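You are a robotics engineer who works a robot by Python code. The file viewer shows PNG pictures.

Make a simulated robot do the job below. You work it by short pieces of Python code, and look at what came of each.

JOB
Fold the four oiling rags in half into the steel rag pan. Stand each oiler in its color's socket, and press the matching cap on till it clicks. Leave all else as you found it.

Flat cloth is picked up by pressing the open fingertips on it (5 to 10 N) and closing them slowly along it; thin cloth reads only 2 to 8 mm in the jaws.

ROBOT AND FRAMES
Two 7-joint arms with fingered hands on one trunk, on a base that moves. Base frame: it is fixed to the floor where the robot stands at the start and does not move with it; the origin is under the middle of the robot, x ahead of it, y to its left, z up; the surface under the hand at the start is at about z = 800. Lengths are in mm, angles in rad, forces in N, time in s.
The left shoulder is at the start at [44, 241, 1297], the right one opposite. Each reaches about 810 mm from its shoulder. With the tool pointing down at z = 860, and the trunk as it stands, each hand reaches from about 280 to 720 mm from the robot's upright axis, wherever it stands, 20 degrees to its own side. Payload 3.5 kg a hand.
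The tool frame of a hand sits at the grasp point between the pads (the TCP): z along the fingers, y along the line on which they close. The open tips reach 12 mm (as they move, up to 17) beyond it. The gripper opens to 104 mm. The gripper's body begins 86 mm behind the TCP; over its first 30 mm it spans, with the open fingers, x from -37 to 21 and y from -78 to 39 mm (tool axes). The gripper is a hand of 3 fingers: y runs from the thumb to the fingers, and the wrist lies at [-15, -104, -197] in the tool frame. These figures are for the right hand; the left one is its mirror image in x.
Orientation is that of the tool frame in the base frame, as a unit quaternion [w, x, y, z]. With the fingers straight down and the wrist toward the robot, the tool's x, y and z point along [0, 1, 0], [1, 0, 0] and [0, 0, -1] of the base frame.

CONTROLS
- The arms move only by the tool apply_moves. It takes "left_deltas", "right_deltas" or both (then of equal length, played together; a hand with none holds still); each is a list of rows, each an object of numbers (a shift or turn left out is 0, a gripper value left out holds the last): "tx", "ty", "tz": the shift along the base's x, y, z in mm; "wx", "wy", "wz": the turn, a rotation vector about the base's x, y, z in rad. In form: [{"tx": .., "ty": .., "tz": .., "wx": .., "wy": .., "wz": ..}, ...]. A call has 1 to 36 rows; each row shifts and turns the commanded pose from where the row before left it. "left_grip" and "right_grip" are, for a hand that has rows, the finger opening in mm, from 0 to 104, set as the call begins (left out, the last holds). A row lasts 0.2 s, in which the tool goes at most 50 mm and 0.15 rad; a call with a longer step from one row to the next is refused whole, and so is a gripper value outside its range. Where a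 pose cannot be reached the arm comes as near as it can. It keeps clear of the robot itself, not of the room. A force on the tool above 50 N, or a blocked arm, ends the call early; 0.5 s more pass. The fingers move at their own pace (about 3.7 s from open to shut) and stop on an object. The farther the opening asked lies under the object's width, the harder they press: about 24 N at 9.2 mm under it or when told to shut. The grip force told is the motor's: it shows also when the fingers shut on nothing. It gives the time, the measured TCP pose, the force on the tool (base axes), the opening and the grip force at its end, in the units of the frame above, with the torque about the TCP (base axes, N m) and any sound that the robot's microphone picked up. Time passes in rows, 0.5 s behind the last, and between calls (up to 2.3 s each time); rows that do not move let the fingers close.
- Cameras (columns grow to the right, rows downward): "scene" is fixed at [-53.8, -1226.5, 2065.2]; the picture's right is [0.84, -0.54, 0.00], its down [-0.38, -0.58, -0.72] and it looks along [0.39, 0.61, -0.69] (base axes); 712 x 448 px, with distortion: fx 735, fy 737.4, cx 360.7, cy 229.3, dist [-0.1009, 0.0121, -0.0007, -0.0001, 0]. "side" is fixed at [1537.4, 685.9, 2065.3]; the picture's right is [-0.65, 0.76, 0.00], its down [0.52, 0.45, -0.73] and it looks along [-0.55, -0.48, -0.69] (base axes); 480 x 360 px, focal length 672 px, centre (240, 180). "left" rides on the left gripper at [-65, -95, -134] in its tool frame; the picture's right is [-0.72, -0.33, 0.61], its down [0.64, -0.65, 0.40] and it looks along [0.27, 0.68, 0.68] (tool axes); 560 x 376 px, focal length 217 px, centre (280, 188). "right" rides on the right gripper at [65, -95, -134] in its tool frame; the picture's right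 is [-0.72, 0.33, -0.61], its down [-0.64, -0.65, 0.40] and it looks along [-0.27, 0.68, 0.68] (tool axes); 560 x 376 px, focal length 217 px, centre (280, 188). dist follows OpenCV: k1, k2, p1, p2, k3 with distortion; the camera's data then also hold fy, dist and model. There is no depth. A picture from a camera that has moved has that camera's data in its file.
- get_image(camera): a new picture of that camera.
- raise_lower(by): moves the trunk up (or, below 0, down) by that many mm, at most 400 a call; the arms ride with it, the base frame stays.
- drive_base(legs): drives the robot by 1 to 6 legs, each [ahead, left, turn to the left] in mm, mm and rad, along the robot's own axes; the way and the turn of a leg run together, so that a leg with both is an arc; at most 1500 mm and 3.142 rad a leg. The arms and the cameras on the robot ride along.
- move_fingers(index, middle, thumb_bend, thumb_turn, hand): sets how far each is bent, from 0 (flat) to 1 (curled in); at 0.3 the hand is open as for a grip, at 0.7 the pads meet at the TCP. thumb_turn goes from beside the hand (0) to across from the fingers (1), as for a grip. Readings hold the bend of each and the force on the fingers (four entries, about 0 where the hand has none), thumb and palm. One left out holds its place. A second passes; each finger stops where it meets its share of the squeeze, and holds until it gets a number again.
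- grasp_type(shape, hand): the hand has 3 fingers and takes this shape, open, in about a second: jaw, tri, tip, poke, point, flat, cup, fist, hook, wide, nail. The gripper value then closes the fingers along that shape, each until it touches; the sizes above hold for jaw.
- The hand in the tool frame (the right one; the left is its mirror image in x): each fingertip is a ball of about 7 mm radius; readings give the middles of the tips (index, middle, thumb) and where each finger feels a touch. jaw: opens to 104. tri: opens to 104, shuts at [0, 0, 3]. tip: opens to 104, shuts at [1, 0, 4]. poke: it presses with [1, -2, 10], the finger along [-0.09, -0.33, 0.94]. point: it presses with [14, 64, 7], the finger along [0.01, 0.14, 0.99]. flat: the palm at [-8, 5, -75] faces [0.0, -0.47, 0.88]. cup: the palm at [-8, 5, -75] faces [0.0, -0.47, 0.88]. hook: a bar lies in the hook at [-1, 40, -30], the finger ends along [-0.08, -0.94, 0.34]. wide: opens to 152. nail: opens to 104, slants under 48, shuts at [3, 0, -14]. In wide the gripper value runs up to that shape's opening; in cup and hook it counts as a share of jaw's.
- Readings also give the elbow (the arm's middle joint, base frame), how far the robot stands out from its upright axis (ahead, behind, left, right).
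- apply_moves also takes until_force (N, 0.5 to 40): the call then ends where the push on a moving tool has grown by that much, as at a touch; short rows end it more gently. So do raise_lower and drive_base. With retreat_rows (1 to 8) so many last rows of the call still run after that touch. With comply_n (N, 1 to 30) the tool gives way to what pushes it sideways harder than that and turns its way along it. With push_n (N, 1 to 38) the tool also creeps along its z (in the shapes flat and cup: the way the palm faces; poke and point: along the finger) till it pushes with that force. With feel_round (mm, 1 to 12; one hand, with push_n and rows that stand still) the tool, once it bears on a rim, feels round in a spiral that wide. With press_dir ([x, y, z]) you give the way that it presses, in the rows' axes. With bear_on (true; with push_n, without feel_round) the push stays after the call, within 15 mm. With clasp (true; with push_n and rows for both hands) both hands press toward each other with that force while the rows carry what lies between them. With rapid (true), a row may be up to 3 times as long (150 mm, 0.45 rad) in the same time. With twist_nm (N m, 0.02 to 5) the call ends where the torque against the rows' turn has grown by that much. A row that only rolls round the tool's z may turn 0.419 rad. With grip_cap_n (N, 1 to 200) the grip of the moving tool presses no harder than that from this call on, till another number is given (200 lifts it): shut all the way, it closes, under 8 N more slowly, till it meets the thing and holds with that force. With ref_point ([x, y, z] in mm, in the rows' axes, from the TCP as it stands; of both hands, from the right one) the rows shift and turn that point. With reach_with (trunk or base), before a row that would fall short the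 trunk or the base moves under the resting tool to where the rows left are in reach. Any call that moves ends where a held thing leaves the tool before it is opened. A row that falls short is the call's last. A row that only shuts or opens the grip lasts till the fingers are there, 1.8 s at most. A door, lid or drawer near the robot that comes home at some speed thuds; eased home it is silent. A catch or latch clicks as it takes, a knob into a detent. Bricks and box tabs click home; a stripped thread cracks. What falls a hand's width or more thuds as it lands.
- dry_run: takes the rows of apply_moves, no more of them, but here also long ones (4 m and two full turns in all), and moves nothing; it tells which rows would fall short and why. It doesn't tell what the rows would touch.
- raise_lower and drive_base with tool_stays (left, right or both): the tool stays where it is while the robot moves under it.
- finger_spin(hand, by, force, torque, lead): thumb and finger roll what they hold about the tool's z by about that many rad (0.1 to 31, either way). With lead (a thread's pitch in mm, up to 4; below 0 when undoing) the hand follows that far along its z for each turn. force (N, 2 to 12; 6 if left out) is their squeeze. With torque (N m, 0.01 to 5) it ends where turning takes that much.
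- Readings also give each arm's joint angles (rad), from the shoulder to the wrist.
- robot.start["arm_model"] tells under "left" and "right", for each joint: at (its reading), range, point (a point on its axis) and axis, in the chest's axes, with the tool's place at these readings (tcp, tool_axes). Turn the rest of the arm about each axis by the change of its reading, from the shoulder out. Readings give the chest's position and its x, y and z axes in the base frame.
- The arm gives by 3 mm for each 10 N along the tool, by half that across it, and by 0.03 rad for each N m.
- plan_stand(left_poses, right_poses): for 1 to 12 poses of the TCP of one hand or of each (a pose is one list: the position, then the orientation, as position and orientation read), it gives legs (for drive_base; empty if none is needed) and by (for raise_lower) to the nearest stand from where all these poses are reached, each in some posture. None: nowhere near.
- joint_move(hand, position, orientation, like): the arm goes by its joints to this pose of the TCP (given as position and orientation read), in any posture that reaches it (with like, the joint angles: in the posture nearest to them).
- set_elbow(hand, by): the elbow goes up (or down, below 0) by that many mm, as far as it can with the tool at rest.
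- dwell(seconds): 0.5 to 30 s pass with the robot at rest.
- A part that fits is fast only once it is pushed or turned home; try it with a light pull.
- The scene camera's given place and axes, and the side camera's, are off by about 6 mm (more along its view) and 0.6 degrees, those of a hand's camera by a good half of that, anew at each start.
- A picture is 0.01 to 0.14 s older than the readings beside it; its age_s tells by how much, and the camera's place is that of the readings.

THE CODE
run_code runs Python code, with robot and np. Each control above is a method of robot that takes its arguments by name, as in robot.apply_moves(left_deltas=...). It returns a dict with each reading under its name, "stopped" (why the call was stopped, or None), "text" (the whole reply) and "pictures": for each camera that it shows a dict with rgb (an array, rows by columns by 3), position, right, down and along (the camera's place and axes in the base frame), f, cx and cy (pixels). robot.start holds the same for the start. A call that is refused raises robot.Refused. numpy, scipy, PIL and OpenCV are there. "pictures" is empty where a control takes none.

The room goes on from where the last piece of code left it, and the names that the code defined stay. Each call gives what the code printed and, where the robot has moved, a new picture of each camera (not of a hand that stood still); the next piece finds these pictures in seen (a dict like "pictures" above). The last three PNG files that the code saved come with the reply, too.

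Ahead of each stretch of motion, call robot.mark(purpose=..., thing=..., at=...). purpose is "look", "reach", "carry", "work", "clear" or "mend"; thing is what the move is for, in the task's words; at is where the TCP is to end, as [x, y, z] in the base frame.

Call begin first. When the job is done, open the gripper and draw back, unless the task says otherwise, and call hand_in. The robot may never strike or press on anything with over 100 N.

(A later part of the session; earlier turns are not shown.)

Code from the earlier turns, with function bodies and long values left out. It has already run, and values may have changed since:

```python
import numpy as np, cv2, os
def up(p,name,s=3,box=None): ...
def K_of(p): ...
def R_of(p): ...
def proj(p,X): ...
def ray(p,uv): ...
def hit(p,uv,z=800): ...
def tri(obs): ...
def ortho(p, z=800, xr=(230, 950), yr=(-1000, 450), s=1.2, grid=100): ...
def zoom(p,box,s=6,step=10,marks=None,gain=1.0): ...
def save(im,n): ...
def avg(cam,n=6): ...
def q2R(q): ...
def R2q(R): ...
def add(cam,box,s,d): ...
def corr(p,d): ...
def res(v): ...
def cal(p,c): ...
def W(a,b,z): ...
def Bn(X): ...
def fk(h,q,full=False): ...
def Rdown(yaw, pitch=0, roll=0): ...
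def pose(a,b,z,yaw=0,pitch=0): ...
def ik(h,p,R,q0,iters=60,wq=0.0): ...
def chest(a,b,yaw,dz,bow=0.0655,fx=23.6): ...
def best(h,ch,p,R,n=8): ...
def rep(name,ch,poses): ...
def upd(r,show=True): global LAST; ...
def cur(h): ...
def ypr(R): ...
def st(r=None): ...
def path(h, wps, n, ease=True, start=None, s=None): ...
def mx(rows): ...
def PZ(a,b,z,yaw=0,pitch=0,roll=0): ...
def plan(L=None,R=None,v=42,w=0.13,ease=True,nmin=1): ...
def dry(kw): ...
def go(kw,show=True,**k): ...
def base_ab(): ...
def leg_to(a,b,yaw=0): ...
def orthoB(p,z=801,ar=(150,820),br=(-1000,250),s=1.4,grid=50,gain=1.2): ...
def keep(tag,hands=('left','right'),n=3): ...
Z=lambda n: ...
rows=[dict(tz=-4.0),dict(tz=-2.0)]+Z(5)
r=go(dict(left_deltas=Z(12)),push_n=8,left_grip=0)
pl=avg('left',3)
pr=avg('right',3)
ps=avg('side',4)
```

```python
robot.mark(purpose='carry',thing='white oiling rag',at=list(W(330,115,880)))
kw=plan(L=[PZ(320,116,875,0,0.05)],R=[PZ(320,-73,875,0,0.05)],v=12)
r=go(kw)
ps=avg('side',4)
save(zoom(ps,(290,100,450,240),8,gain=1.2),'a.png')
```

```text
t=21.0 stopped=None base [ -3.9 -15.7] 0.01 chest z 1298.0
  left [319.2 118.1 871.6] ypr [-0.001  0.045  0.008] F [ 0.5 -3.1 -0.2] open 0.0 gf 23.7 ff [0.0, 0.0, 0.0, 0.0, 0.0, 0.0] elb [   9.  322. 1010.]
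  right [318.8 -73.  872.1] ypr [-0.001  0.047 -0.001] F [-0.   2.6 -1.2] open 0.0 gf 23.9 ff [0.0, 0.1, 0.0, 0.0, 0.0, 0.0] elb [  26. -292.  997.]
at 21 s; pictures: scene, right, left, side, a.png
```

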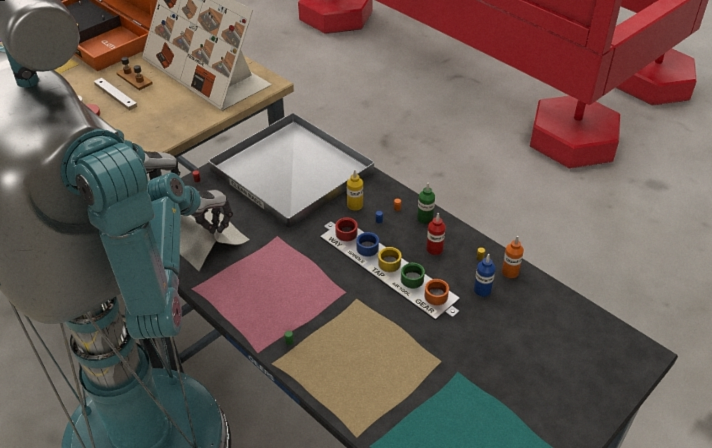

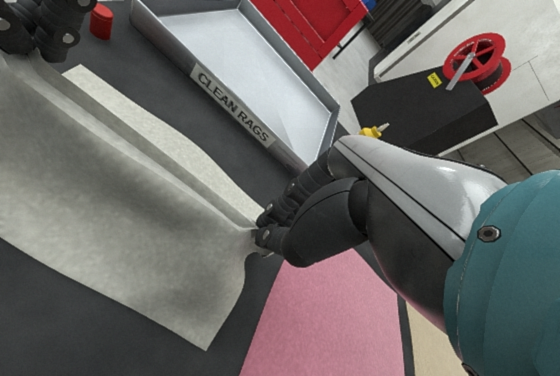

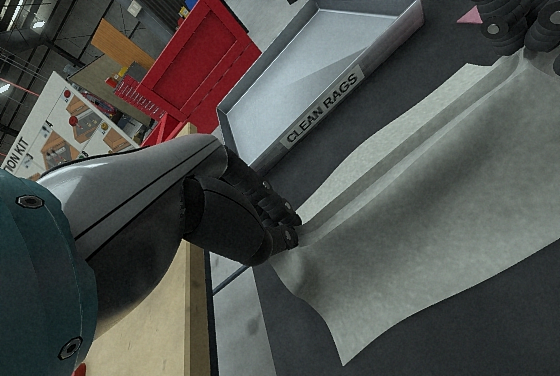

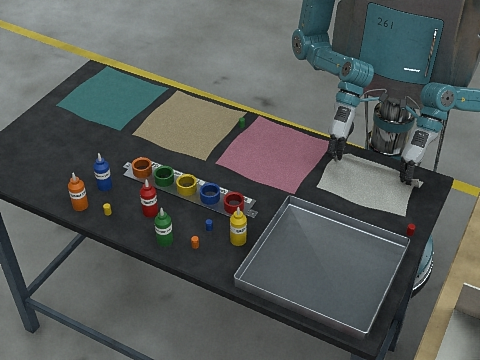

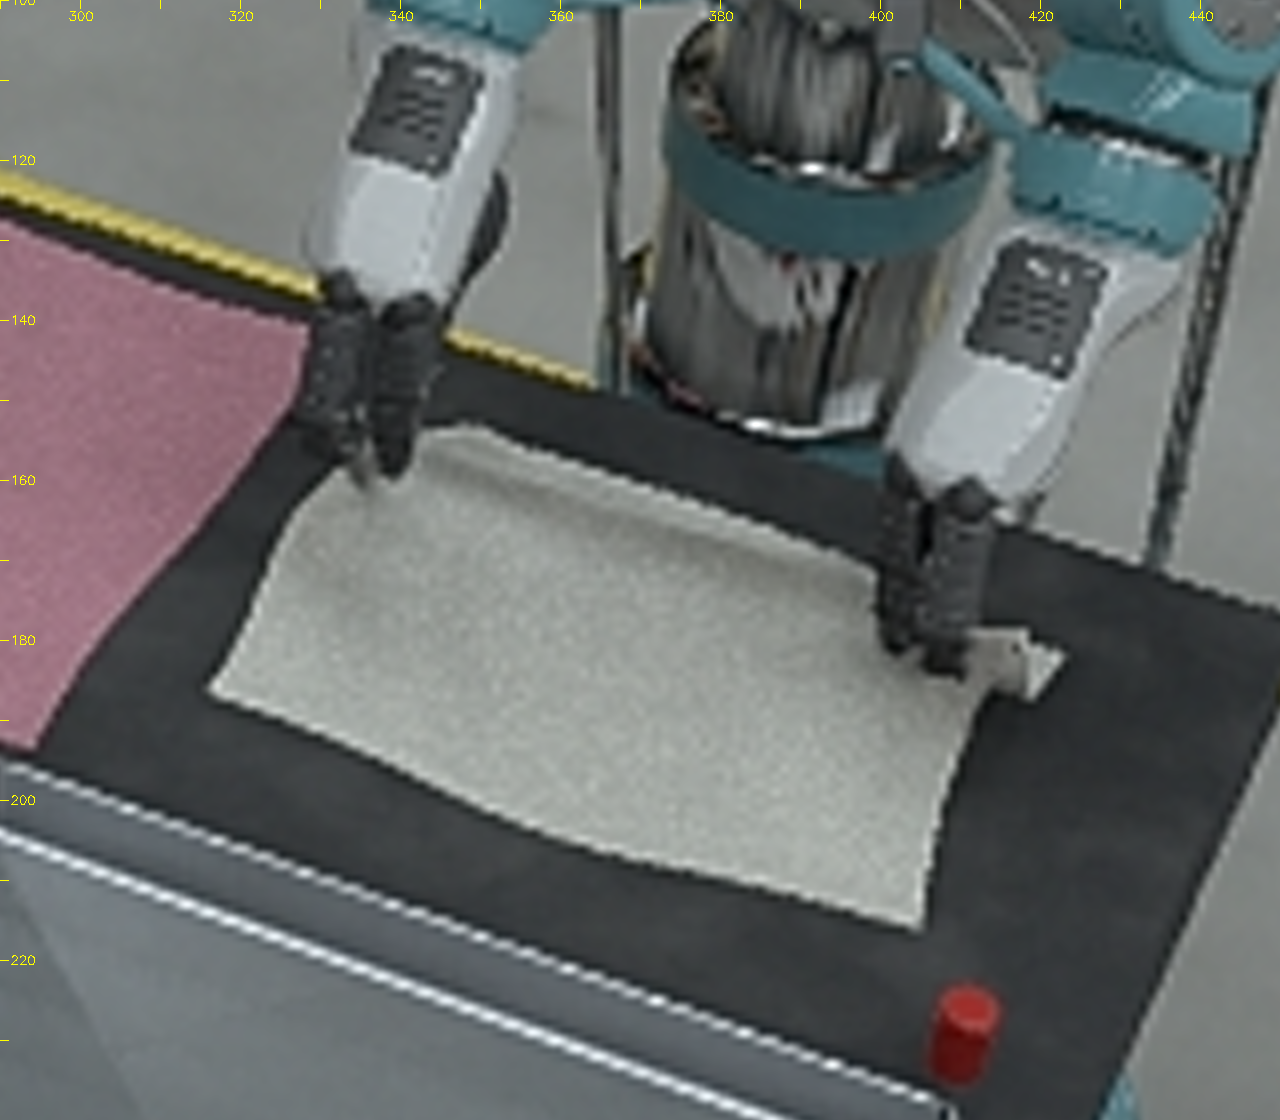

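```python
robot.mark(purpose='carry',thing='white oiling rag',at=list(W(640,115,830)))
kw=plan(L=[PZ(345,116,925,0,0.2),PZ(430,116,975,0,0.35),PZ(560,116,1000,0,0.4)],R=[PZ(345,-72,925,0,0.2),PZ(430,-72,975,0,0.35),PZ(560,-72,1000,0,0.4)],v=26)
dry(kw)
r=go(kw)
ps=avg('side',4);pc=avg('scene',4)
save(np.hstack([zoom(ps,(270,100,450,300),5,gain=1.2),zoom(pc,(170,60,370,260),5,gain=1.2)]),'a.png')
```

```text
DRY n=14: every row is in reach
left fingertips at the last pose, as now bent (base frame): [[528.0, 231.0, 998.0], [524.0, 248.0, 999.0], [515.0, 237.0, 995.0]]
right fingertips at the last pose, as now bent (base frame): [[566.0, 59.0, 998.0], [569.0, 42.0, 1000.0], [555.0, 51.0, 995.0]]
t=24.3 stopped=None base [ -3.9 -15.7] 0.01 chest z 1297.7
  left [560.2 116.5 999.9] ypr [ 0.001  0.403 -0.   ] F [-0.3 -3.3  0. ] open 0.0 gf 24.5 ff [0.1, 0.0, 0.0, 0.0, 0.0, 0.0] elb [ 177.  282. 1033.]
  right [ 560.5  -72.2 1000.5] ypr [-0.001  0.402  0.   ] F [-0.8  0.7  0.2] open 0.0 gf 23.7 ff [0.0, 0.0, 0.1, 0.0, 0.0, 0.0] elb [ 212. -285. 1050.]
at 25 s; pictures: scene, right, left, side, a.png
```

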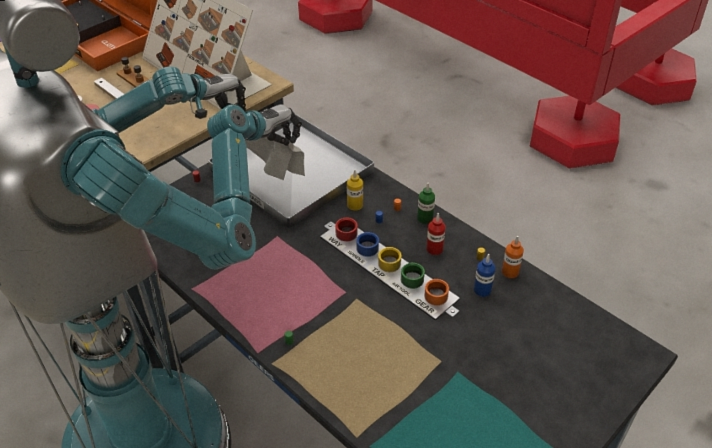

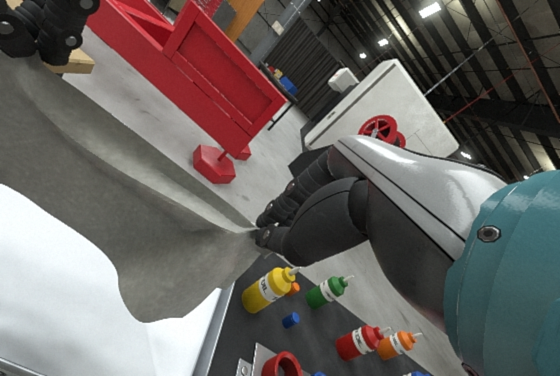

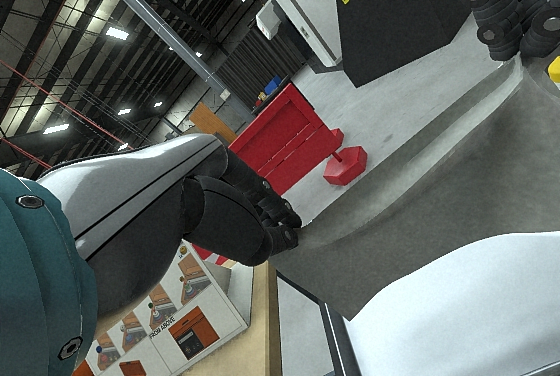

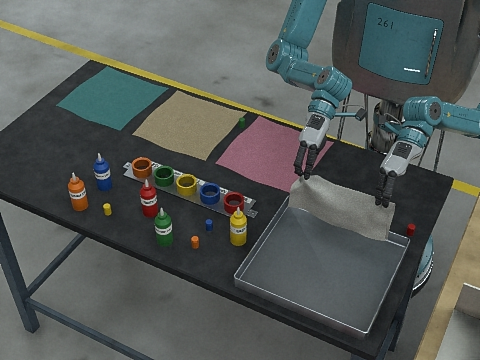

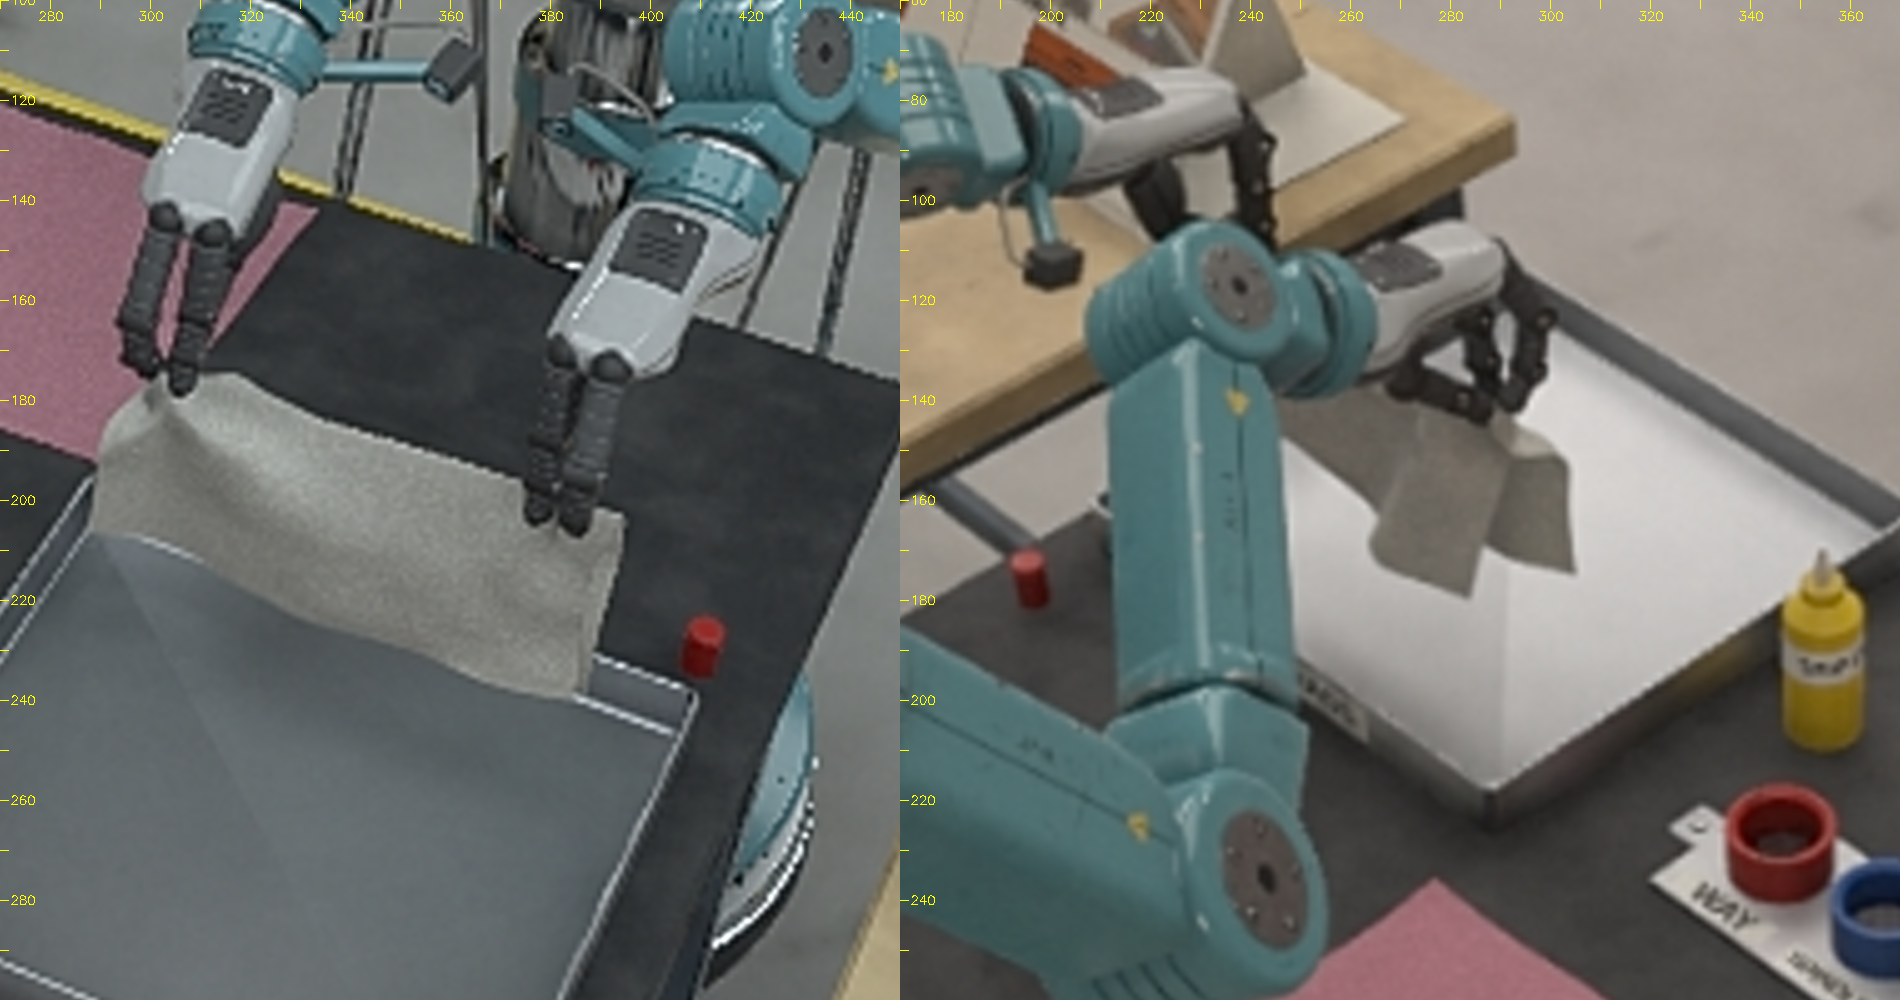

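```python
cs=cal(ps,'side');cc=cal(pc,'scene')
print(Bn(tri([(cs,(288.3,207.5)),(cc,(305.5,175.3))])[0]),tri([(cs,(288.3,207.5)),(cc,(305.5,175.3))])[1])
for z in (880,890,900): print(z,Bn(hit(cc,(284,180),z)).round(),Bn(hit(cs,(387.5,239.5),z)).round())
for a,z,pt in [(770,1035,0.55),(765,1035,0.5),(775,1045,0.6),(780,1055,0.55)]:
    kw=plan(L=[PZ(a,117,z,0,pt)],R=[PZ(a,-69,z,0,pt)],v=26); r=robot.dry_run(**kw); print(a,z,pt,r['text'].split('left fingertips')[0])
```

```text
[ 580.6141266  -100.27269033  892.29808157] [0.2404723892483482, 0.24047238924837386]
880 [540. -64. 880.] [554. 146. 880.]
890 [533. -74. 890.] [564. 147. 890.]
900 [526. -83. 900.] [573. 149. 900.]
770 1035 0.55 every row is in reach

765 1035 0.5 every row is in reach

775 1045 0.6 every row is in reach

780 1055 0.55 right hand would fall short: row 11 (row 11: the arm is stretched; short by 5.0 mm and 0.0 rad; the last pose is in reach with the trunk moved by -150.0 mm; with reach_with the robot looks for a place from which the rows are in reach)
at 26 s; pictures: scene, side
```

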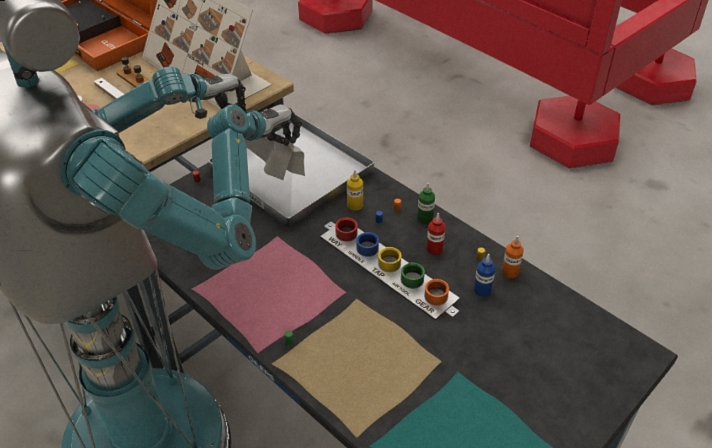

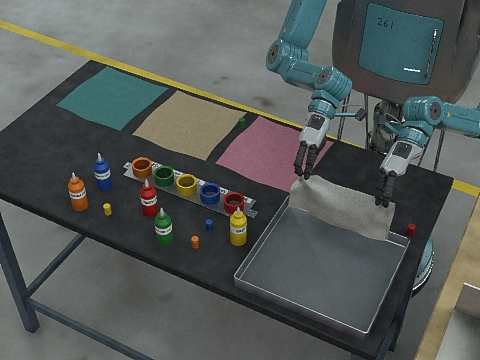

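```python
kw=plan(L=[PZ(760,117,1035,0,0.5)],R=[PZ(760,-69,1035,0,0.5)],v=26)
r=go(kw)
r=upd(robot.raise_lower(by=-105))
print(r['chest position'],r['chest axes'],r['left_joint angles'],r['right_joint angles'])
ps=avg('side',4);pc=avg('scene',4)
save(np.hstack([zoom(ps,(220,160,420,350),5,gain=1.2),zoom(pc,(200,60,390,250),5,gain=1.2)]),'a.png')
```

```text
t=28.5 stopped=None base [ -3.9 -15.7] 0.01 chest z 1298.0
  left [ 760.3  116.8 1035.6] ypr [0.    0.496 0.001] F [-0.  -3.4 -1. ] open 0.0 gf 23.9 ff [0.0, 0.0, 0.0, 0.0, 0.1, 0.1] elb [ 310.  224. 1163.]
  right [ 760.6  -69.7 1034.3] ypr [-0.003  0.497  0.   ] F [-0.2  0.8 -0.2] open 0.0 gf 24.3 ff [0.1, 0.0, 0.0, 0.0, 0.0, 0.0] elb [ 320. -192. 1197.]
t=30.3 stopped=None base [ -3.9 -15.7] 0.01 chest z 1193.1
  left [759.5 116.9 931.9] ypr [0.002 0.496 0.001] F [ 0.6 -3.  -0.9] open 0.0 gf 24.3 ff [0.0, 0.1, 0.1, 0.0, 0.0, 0.0] elb [ 309.  208. 1012.]
  right [759.7 -69.5 931.2] ypr [-0.     0.501 -0.002] F [ 0.4 -0.1 -0.3] open 0.0 gf 23.8 ff [0.1, 0.0, 0.0, 0.1, 0.0, 0.1] elb [ 317. -193. 1032.]
[45.9, -1.5, 1193.1] [[0.966, 0.2188, -0.1374], [-0.221, 0.9753, -0.0001], [0.134, 0.0304, 0.9905]] [0.988, -0.045, -0.319, 1.0, -0.192, -0.745, 0.435] [1.059, -0.155, -0.421, 0.846, -0.356, -0.733, 0.656]
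at 31 s; pictures: scene, right, left, side, a.png
```

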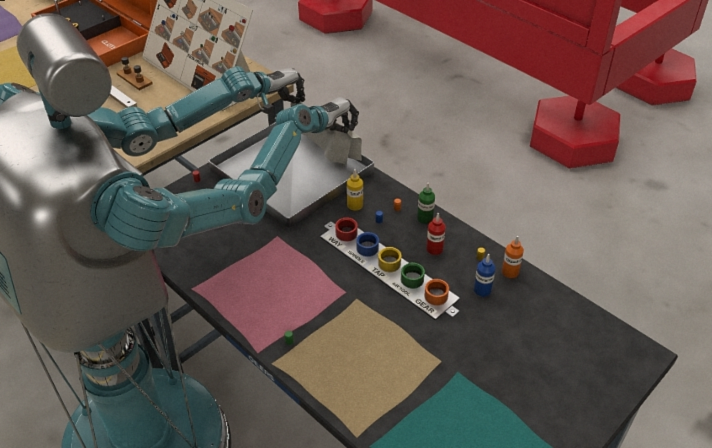

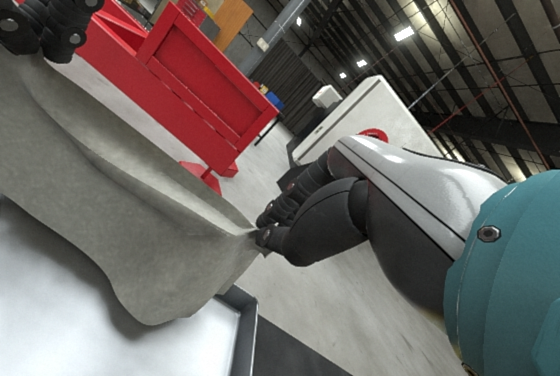

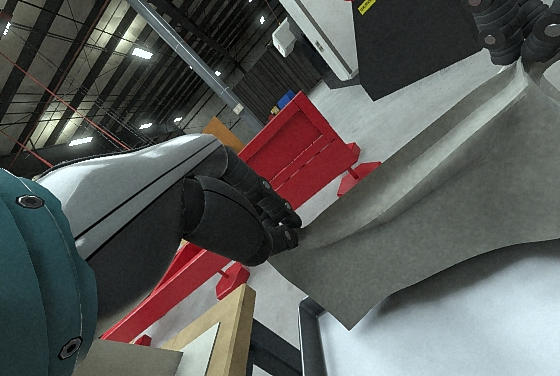

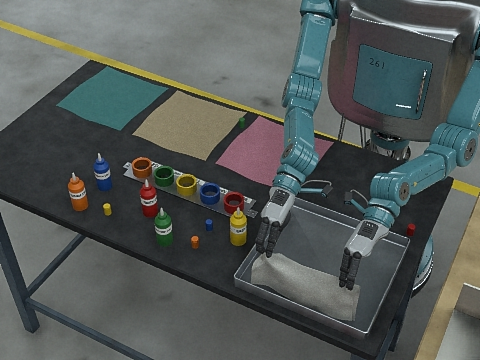

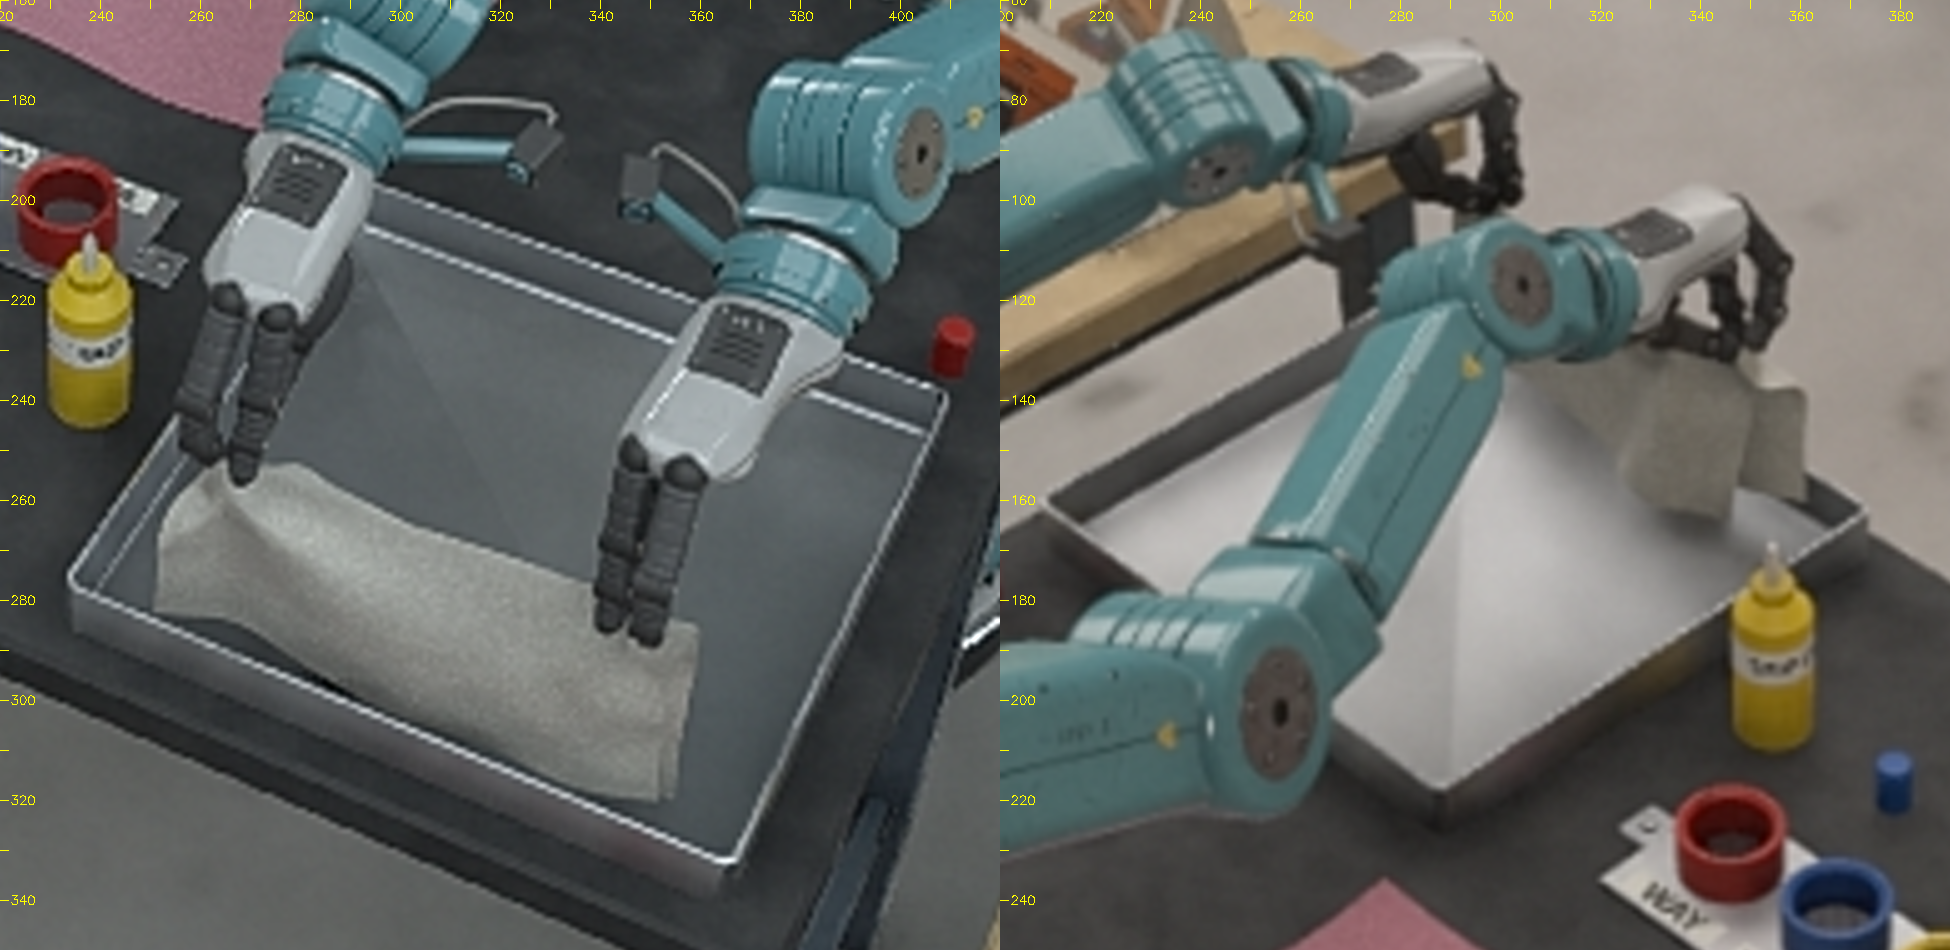

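```python
def both(pts,bl,br,yaw=0):
    return dict(L=[PZ(a,bl,z,yaw,p) for a,z,p in pts],R=[PZ(a,br,z,yaw,p) for a,z,p in pts])
kw=plan(**both([(750,912,0.5),(718,895,0.5),(682,872,0.48)],117,-69.5),v=12)
r=go(kw)
def looks(n=4):
    global ps,pc,cs,cc
    ps=avg('side',n);pc=avg('scene',n);cs=cal(ps,'side');cc=cal(pc,'scene')
def panview(name='a.png'):
    looks(); save(np.hstack([zoom(ps,(220,160,420,350),5,gain=1.2),zoom(pc,(200,60,390,250),5,gain=1.2)]),name)
panview()
```

```text
t=34.0 stopped=None base [ -3.9 -15.7] 0.01 chest z 1193.6
  left [682.7 117.  870.2] ypr [ 0.002  0.487 -0.001] F [ 0.3 -2.4 -0.1] open 0.0 gf 23.8 ff [0.1, 0.0, 0.1, 0.1, 0.0, 0.0] elb [259. 272. 963.]
  right [682.6 -69.9 870.1] ypr [-0.001  0.479 -0.004] F [0.7 0.2 0.2] open 0.0 gf 23.3 ff [0.0, 0.1, 0.0, 0.0, 0.0, 0.1] elb [ 269. -242.  967.]
at 34 s; pictures: scene, right, left, side, a.png
```

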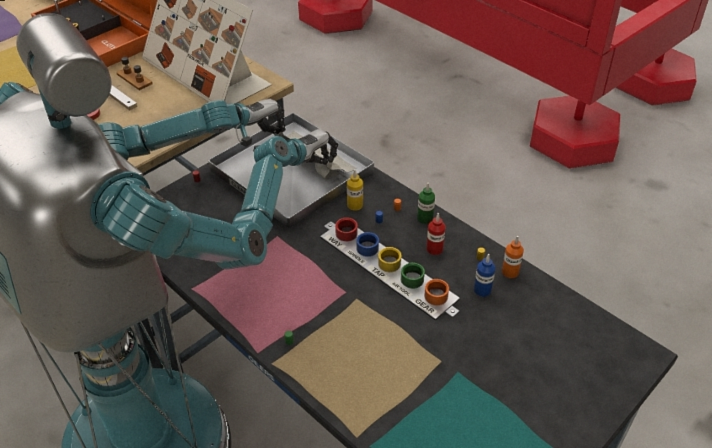

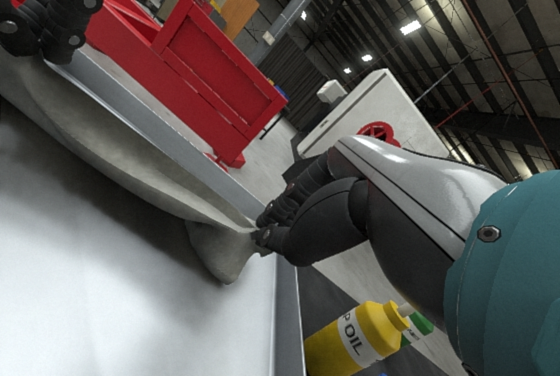

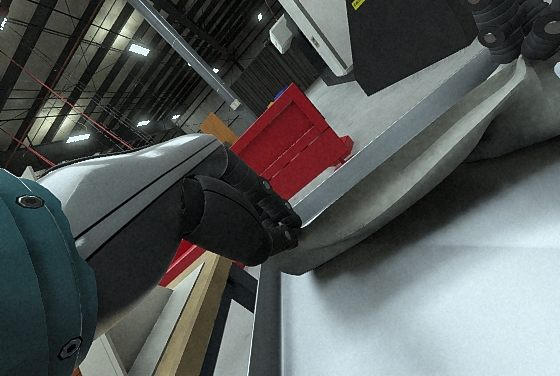

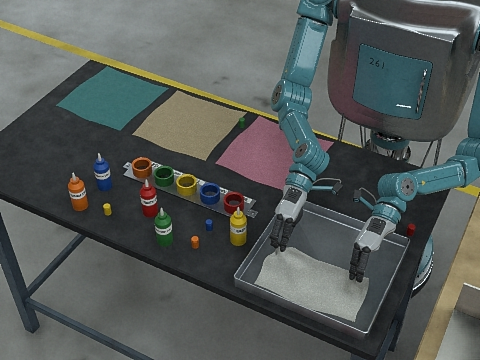

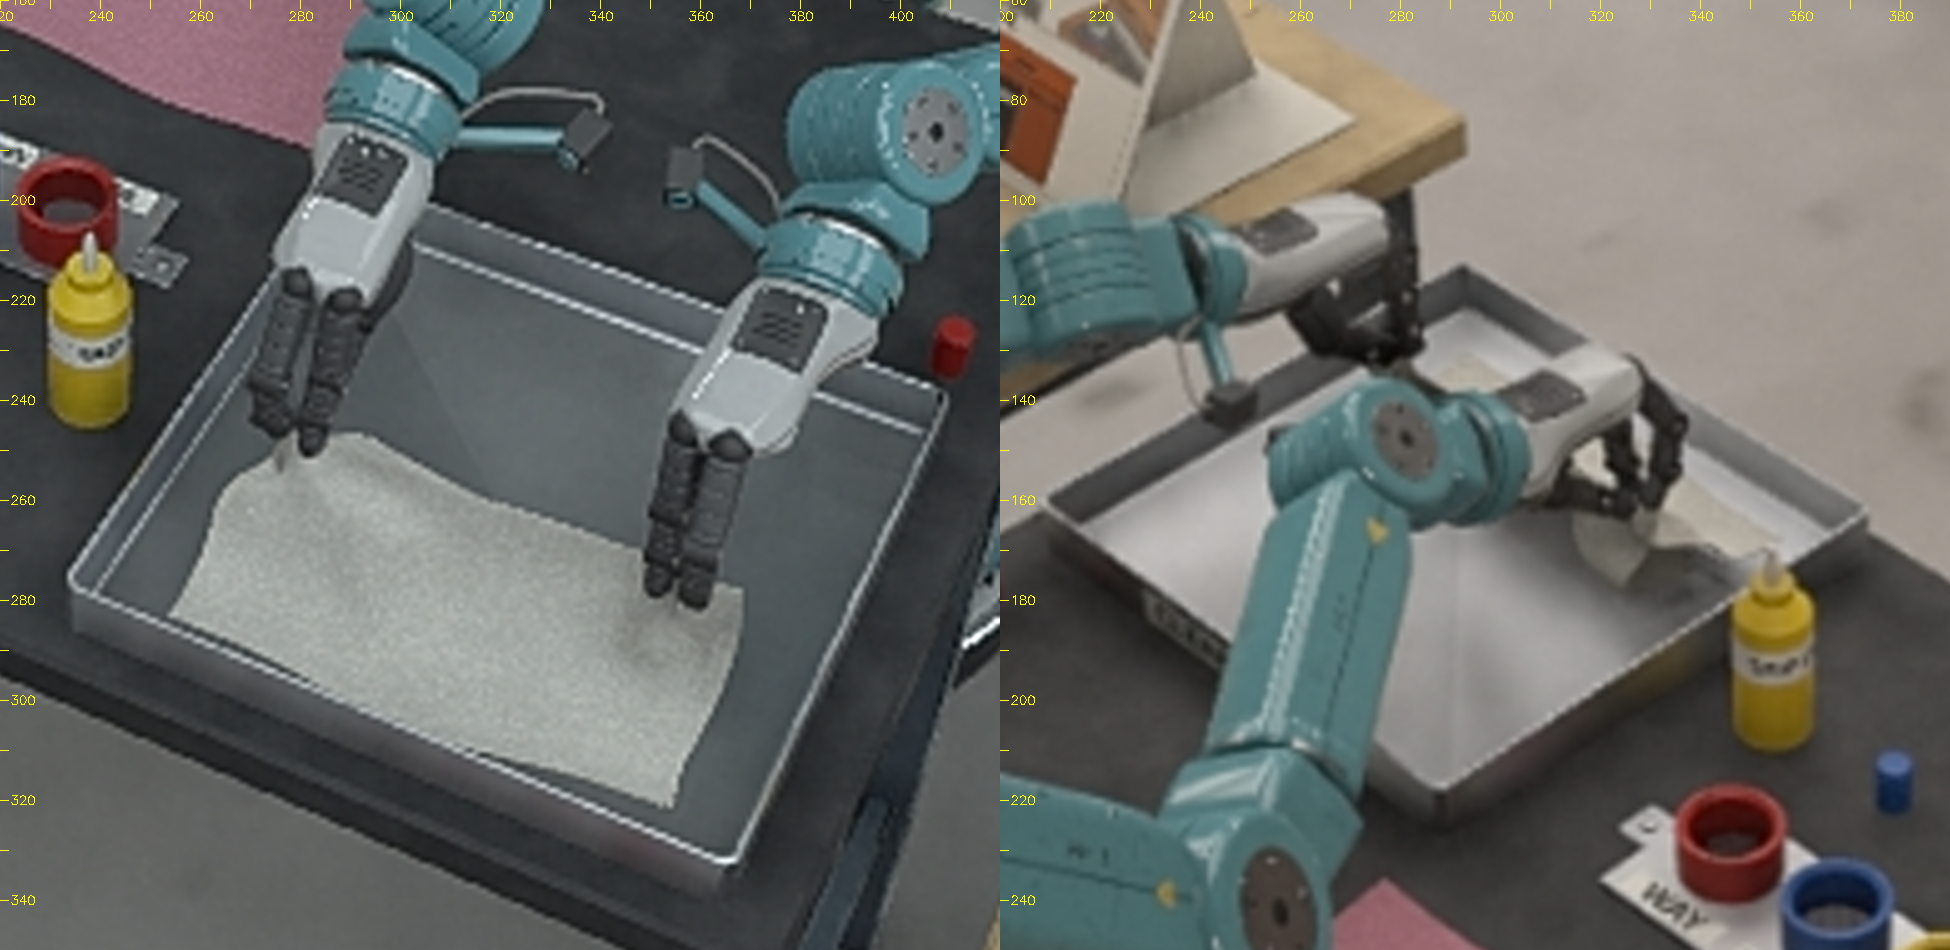

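```python
kw=plan(**both([(650,850,0.46),(630,824,0.45)],117,-69.5),v=12)
r=go(kw)
panview()
```

```text
t=36.0 stopped=None base [ -3.9 -15.7] 0.01 chest z 1193.6
  left [629.6 117.1 824.4] ypr [-0.006  0.449 -0.001] F [-0.1 -2.9  0.7] open 0.0 gf 24.2 ff [0.1, 0.0, 0.0, 0.0, 0.1, 0.0] elb [215. 285. 934.]
  right [629.6 -68.9 825.1] ypr [-0.002  0.447  0.004] F [0.3 0.4 1.3] open 0.0 gf 24.5 ff [0.0, 0.0, 0.0, 0.0, 0.0, 0.0] elb [ 227. -252.  935.]
at 36 s; pictures: scene, right, left, side, a.png
```

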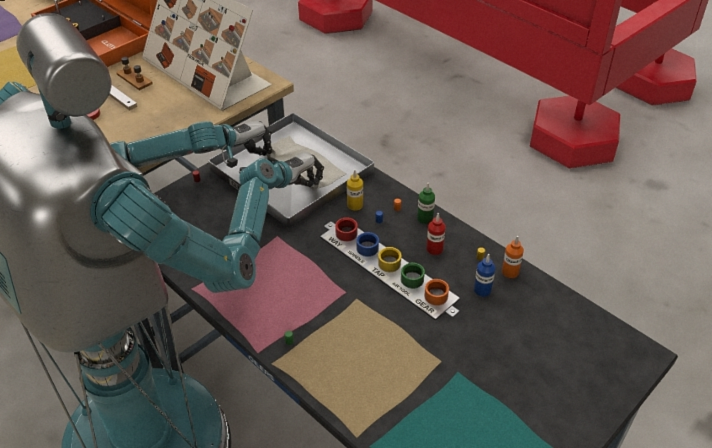

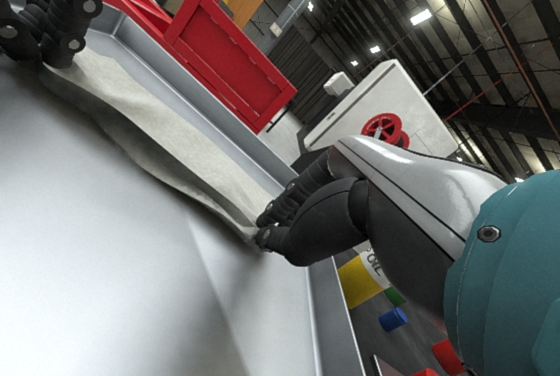

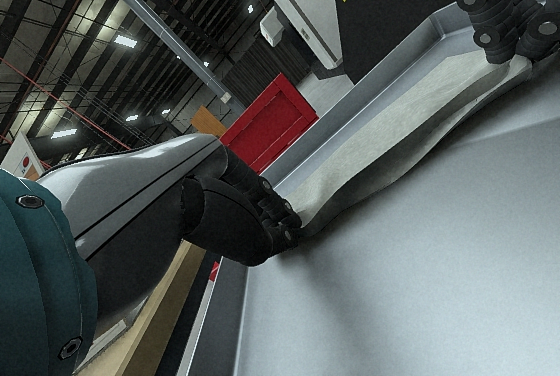

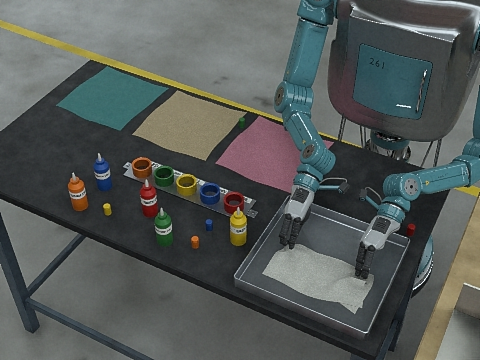

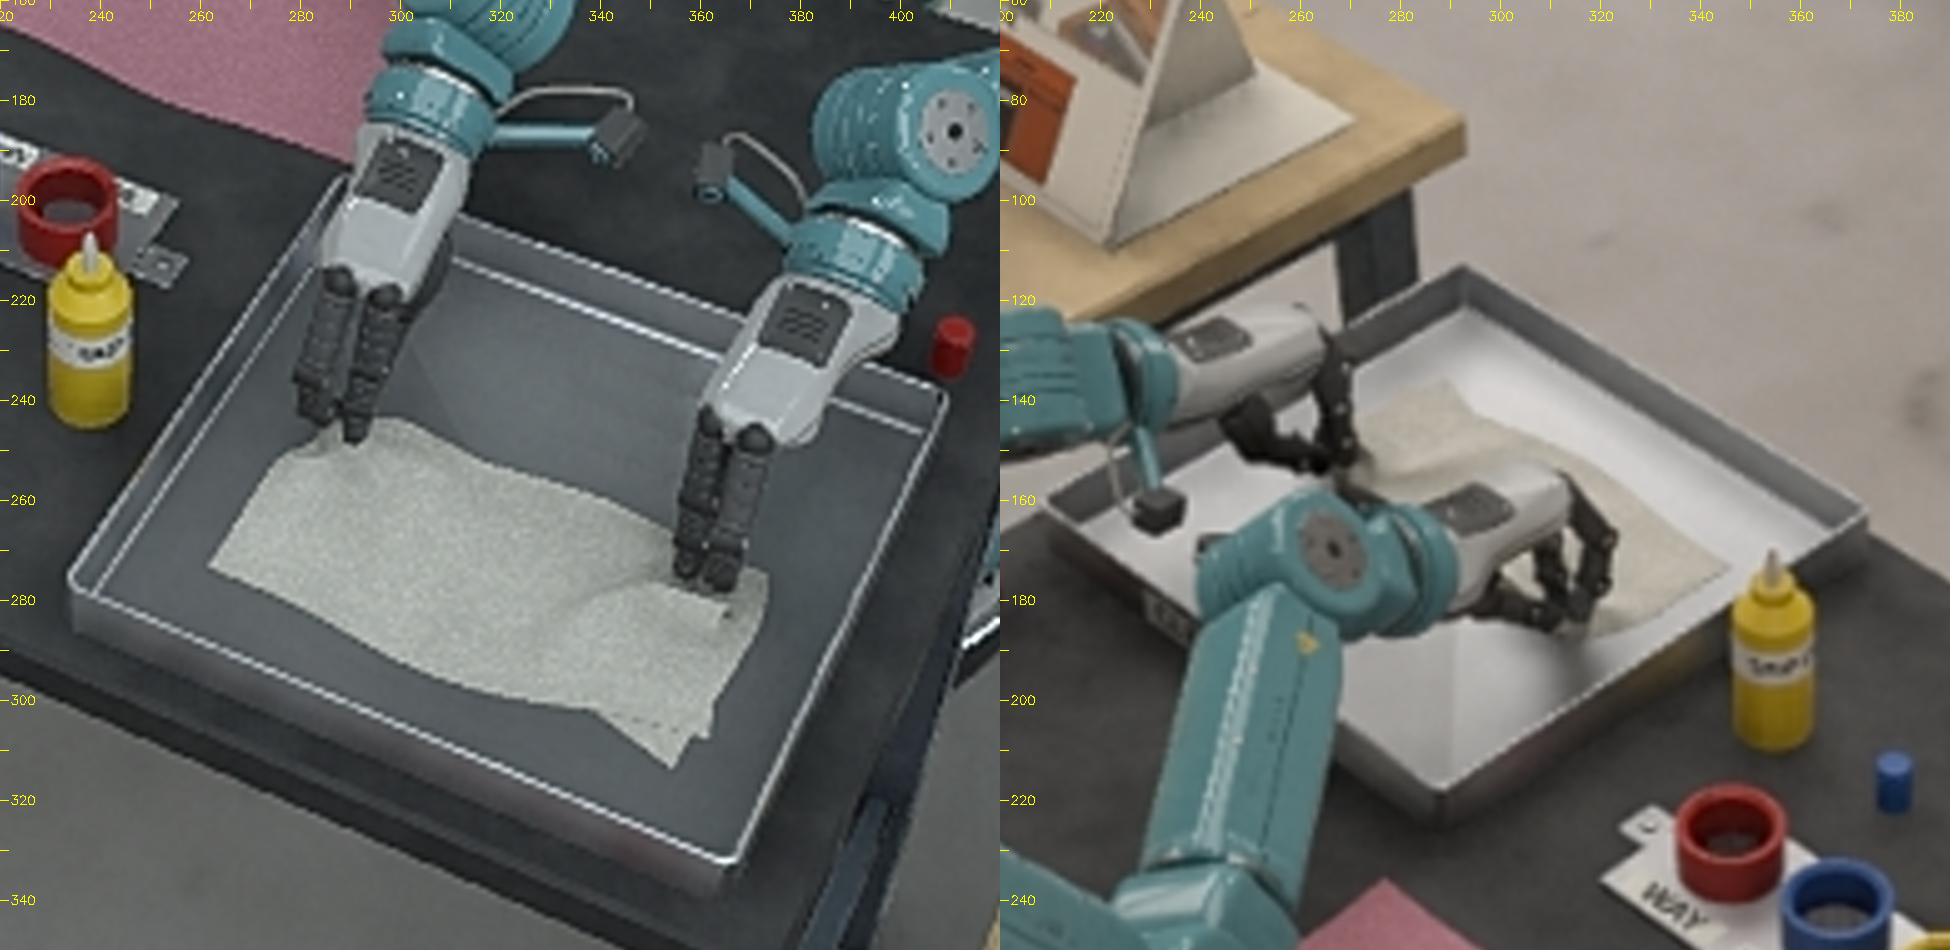

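```python
robot.mark(purpose='clear',thing='white oiling rag',at=list(W(560,117,890)))
kw=plan(**both([(626,825,0.45)],117,-69.5),nmin=5)
r=go(kw,left_grip=28,right_grip=28,show=False)
kw=plan(**both([(605,848,0.42),(560,890,0.3)],117,-69.5),v=20)
r=go(kw)
panview()
save(np.hstack([orthoB(cs,z=806,ar=(470,810),br=(-150,200),s=2.5),orthoB(cc,z=806,ar=(470,810),br=(-150,200),s=2.5)]),'b.png')
```

```text
t=40.0 stopped=None base [ -3.9 -15.7] 0.01 chest z 1193.4
  left [560.  118.1 888.8] ypr [0.002 0.298 0.007] F [ 0.6 -1.5 -0.6] open 27.1 gf 0.0 ff [0.0, 0.0, 0.1, 0.0, 0.0, 0.0] elb [210. 302. 936.]
  right [559.7 -69.8 888.2] ypr [ 0.008  0.304 -0.002] F [ 0.3 -0.1  0. ] open 28.6 gf 0.1 ff [0.0, 0.0, 0.0, 0.0, 0.1, 0.2] elb [ 243. -296.  950.]
at 40 s; pictures: scene, right, left, side, a.png, b.png
```

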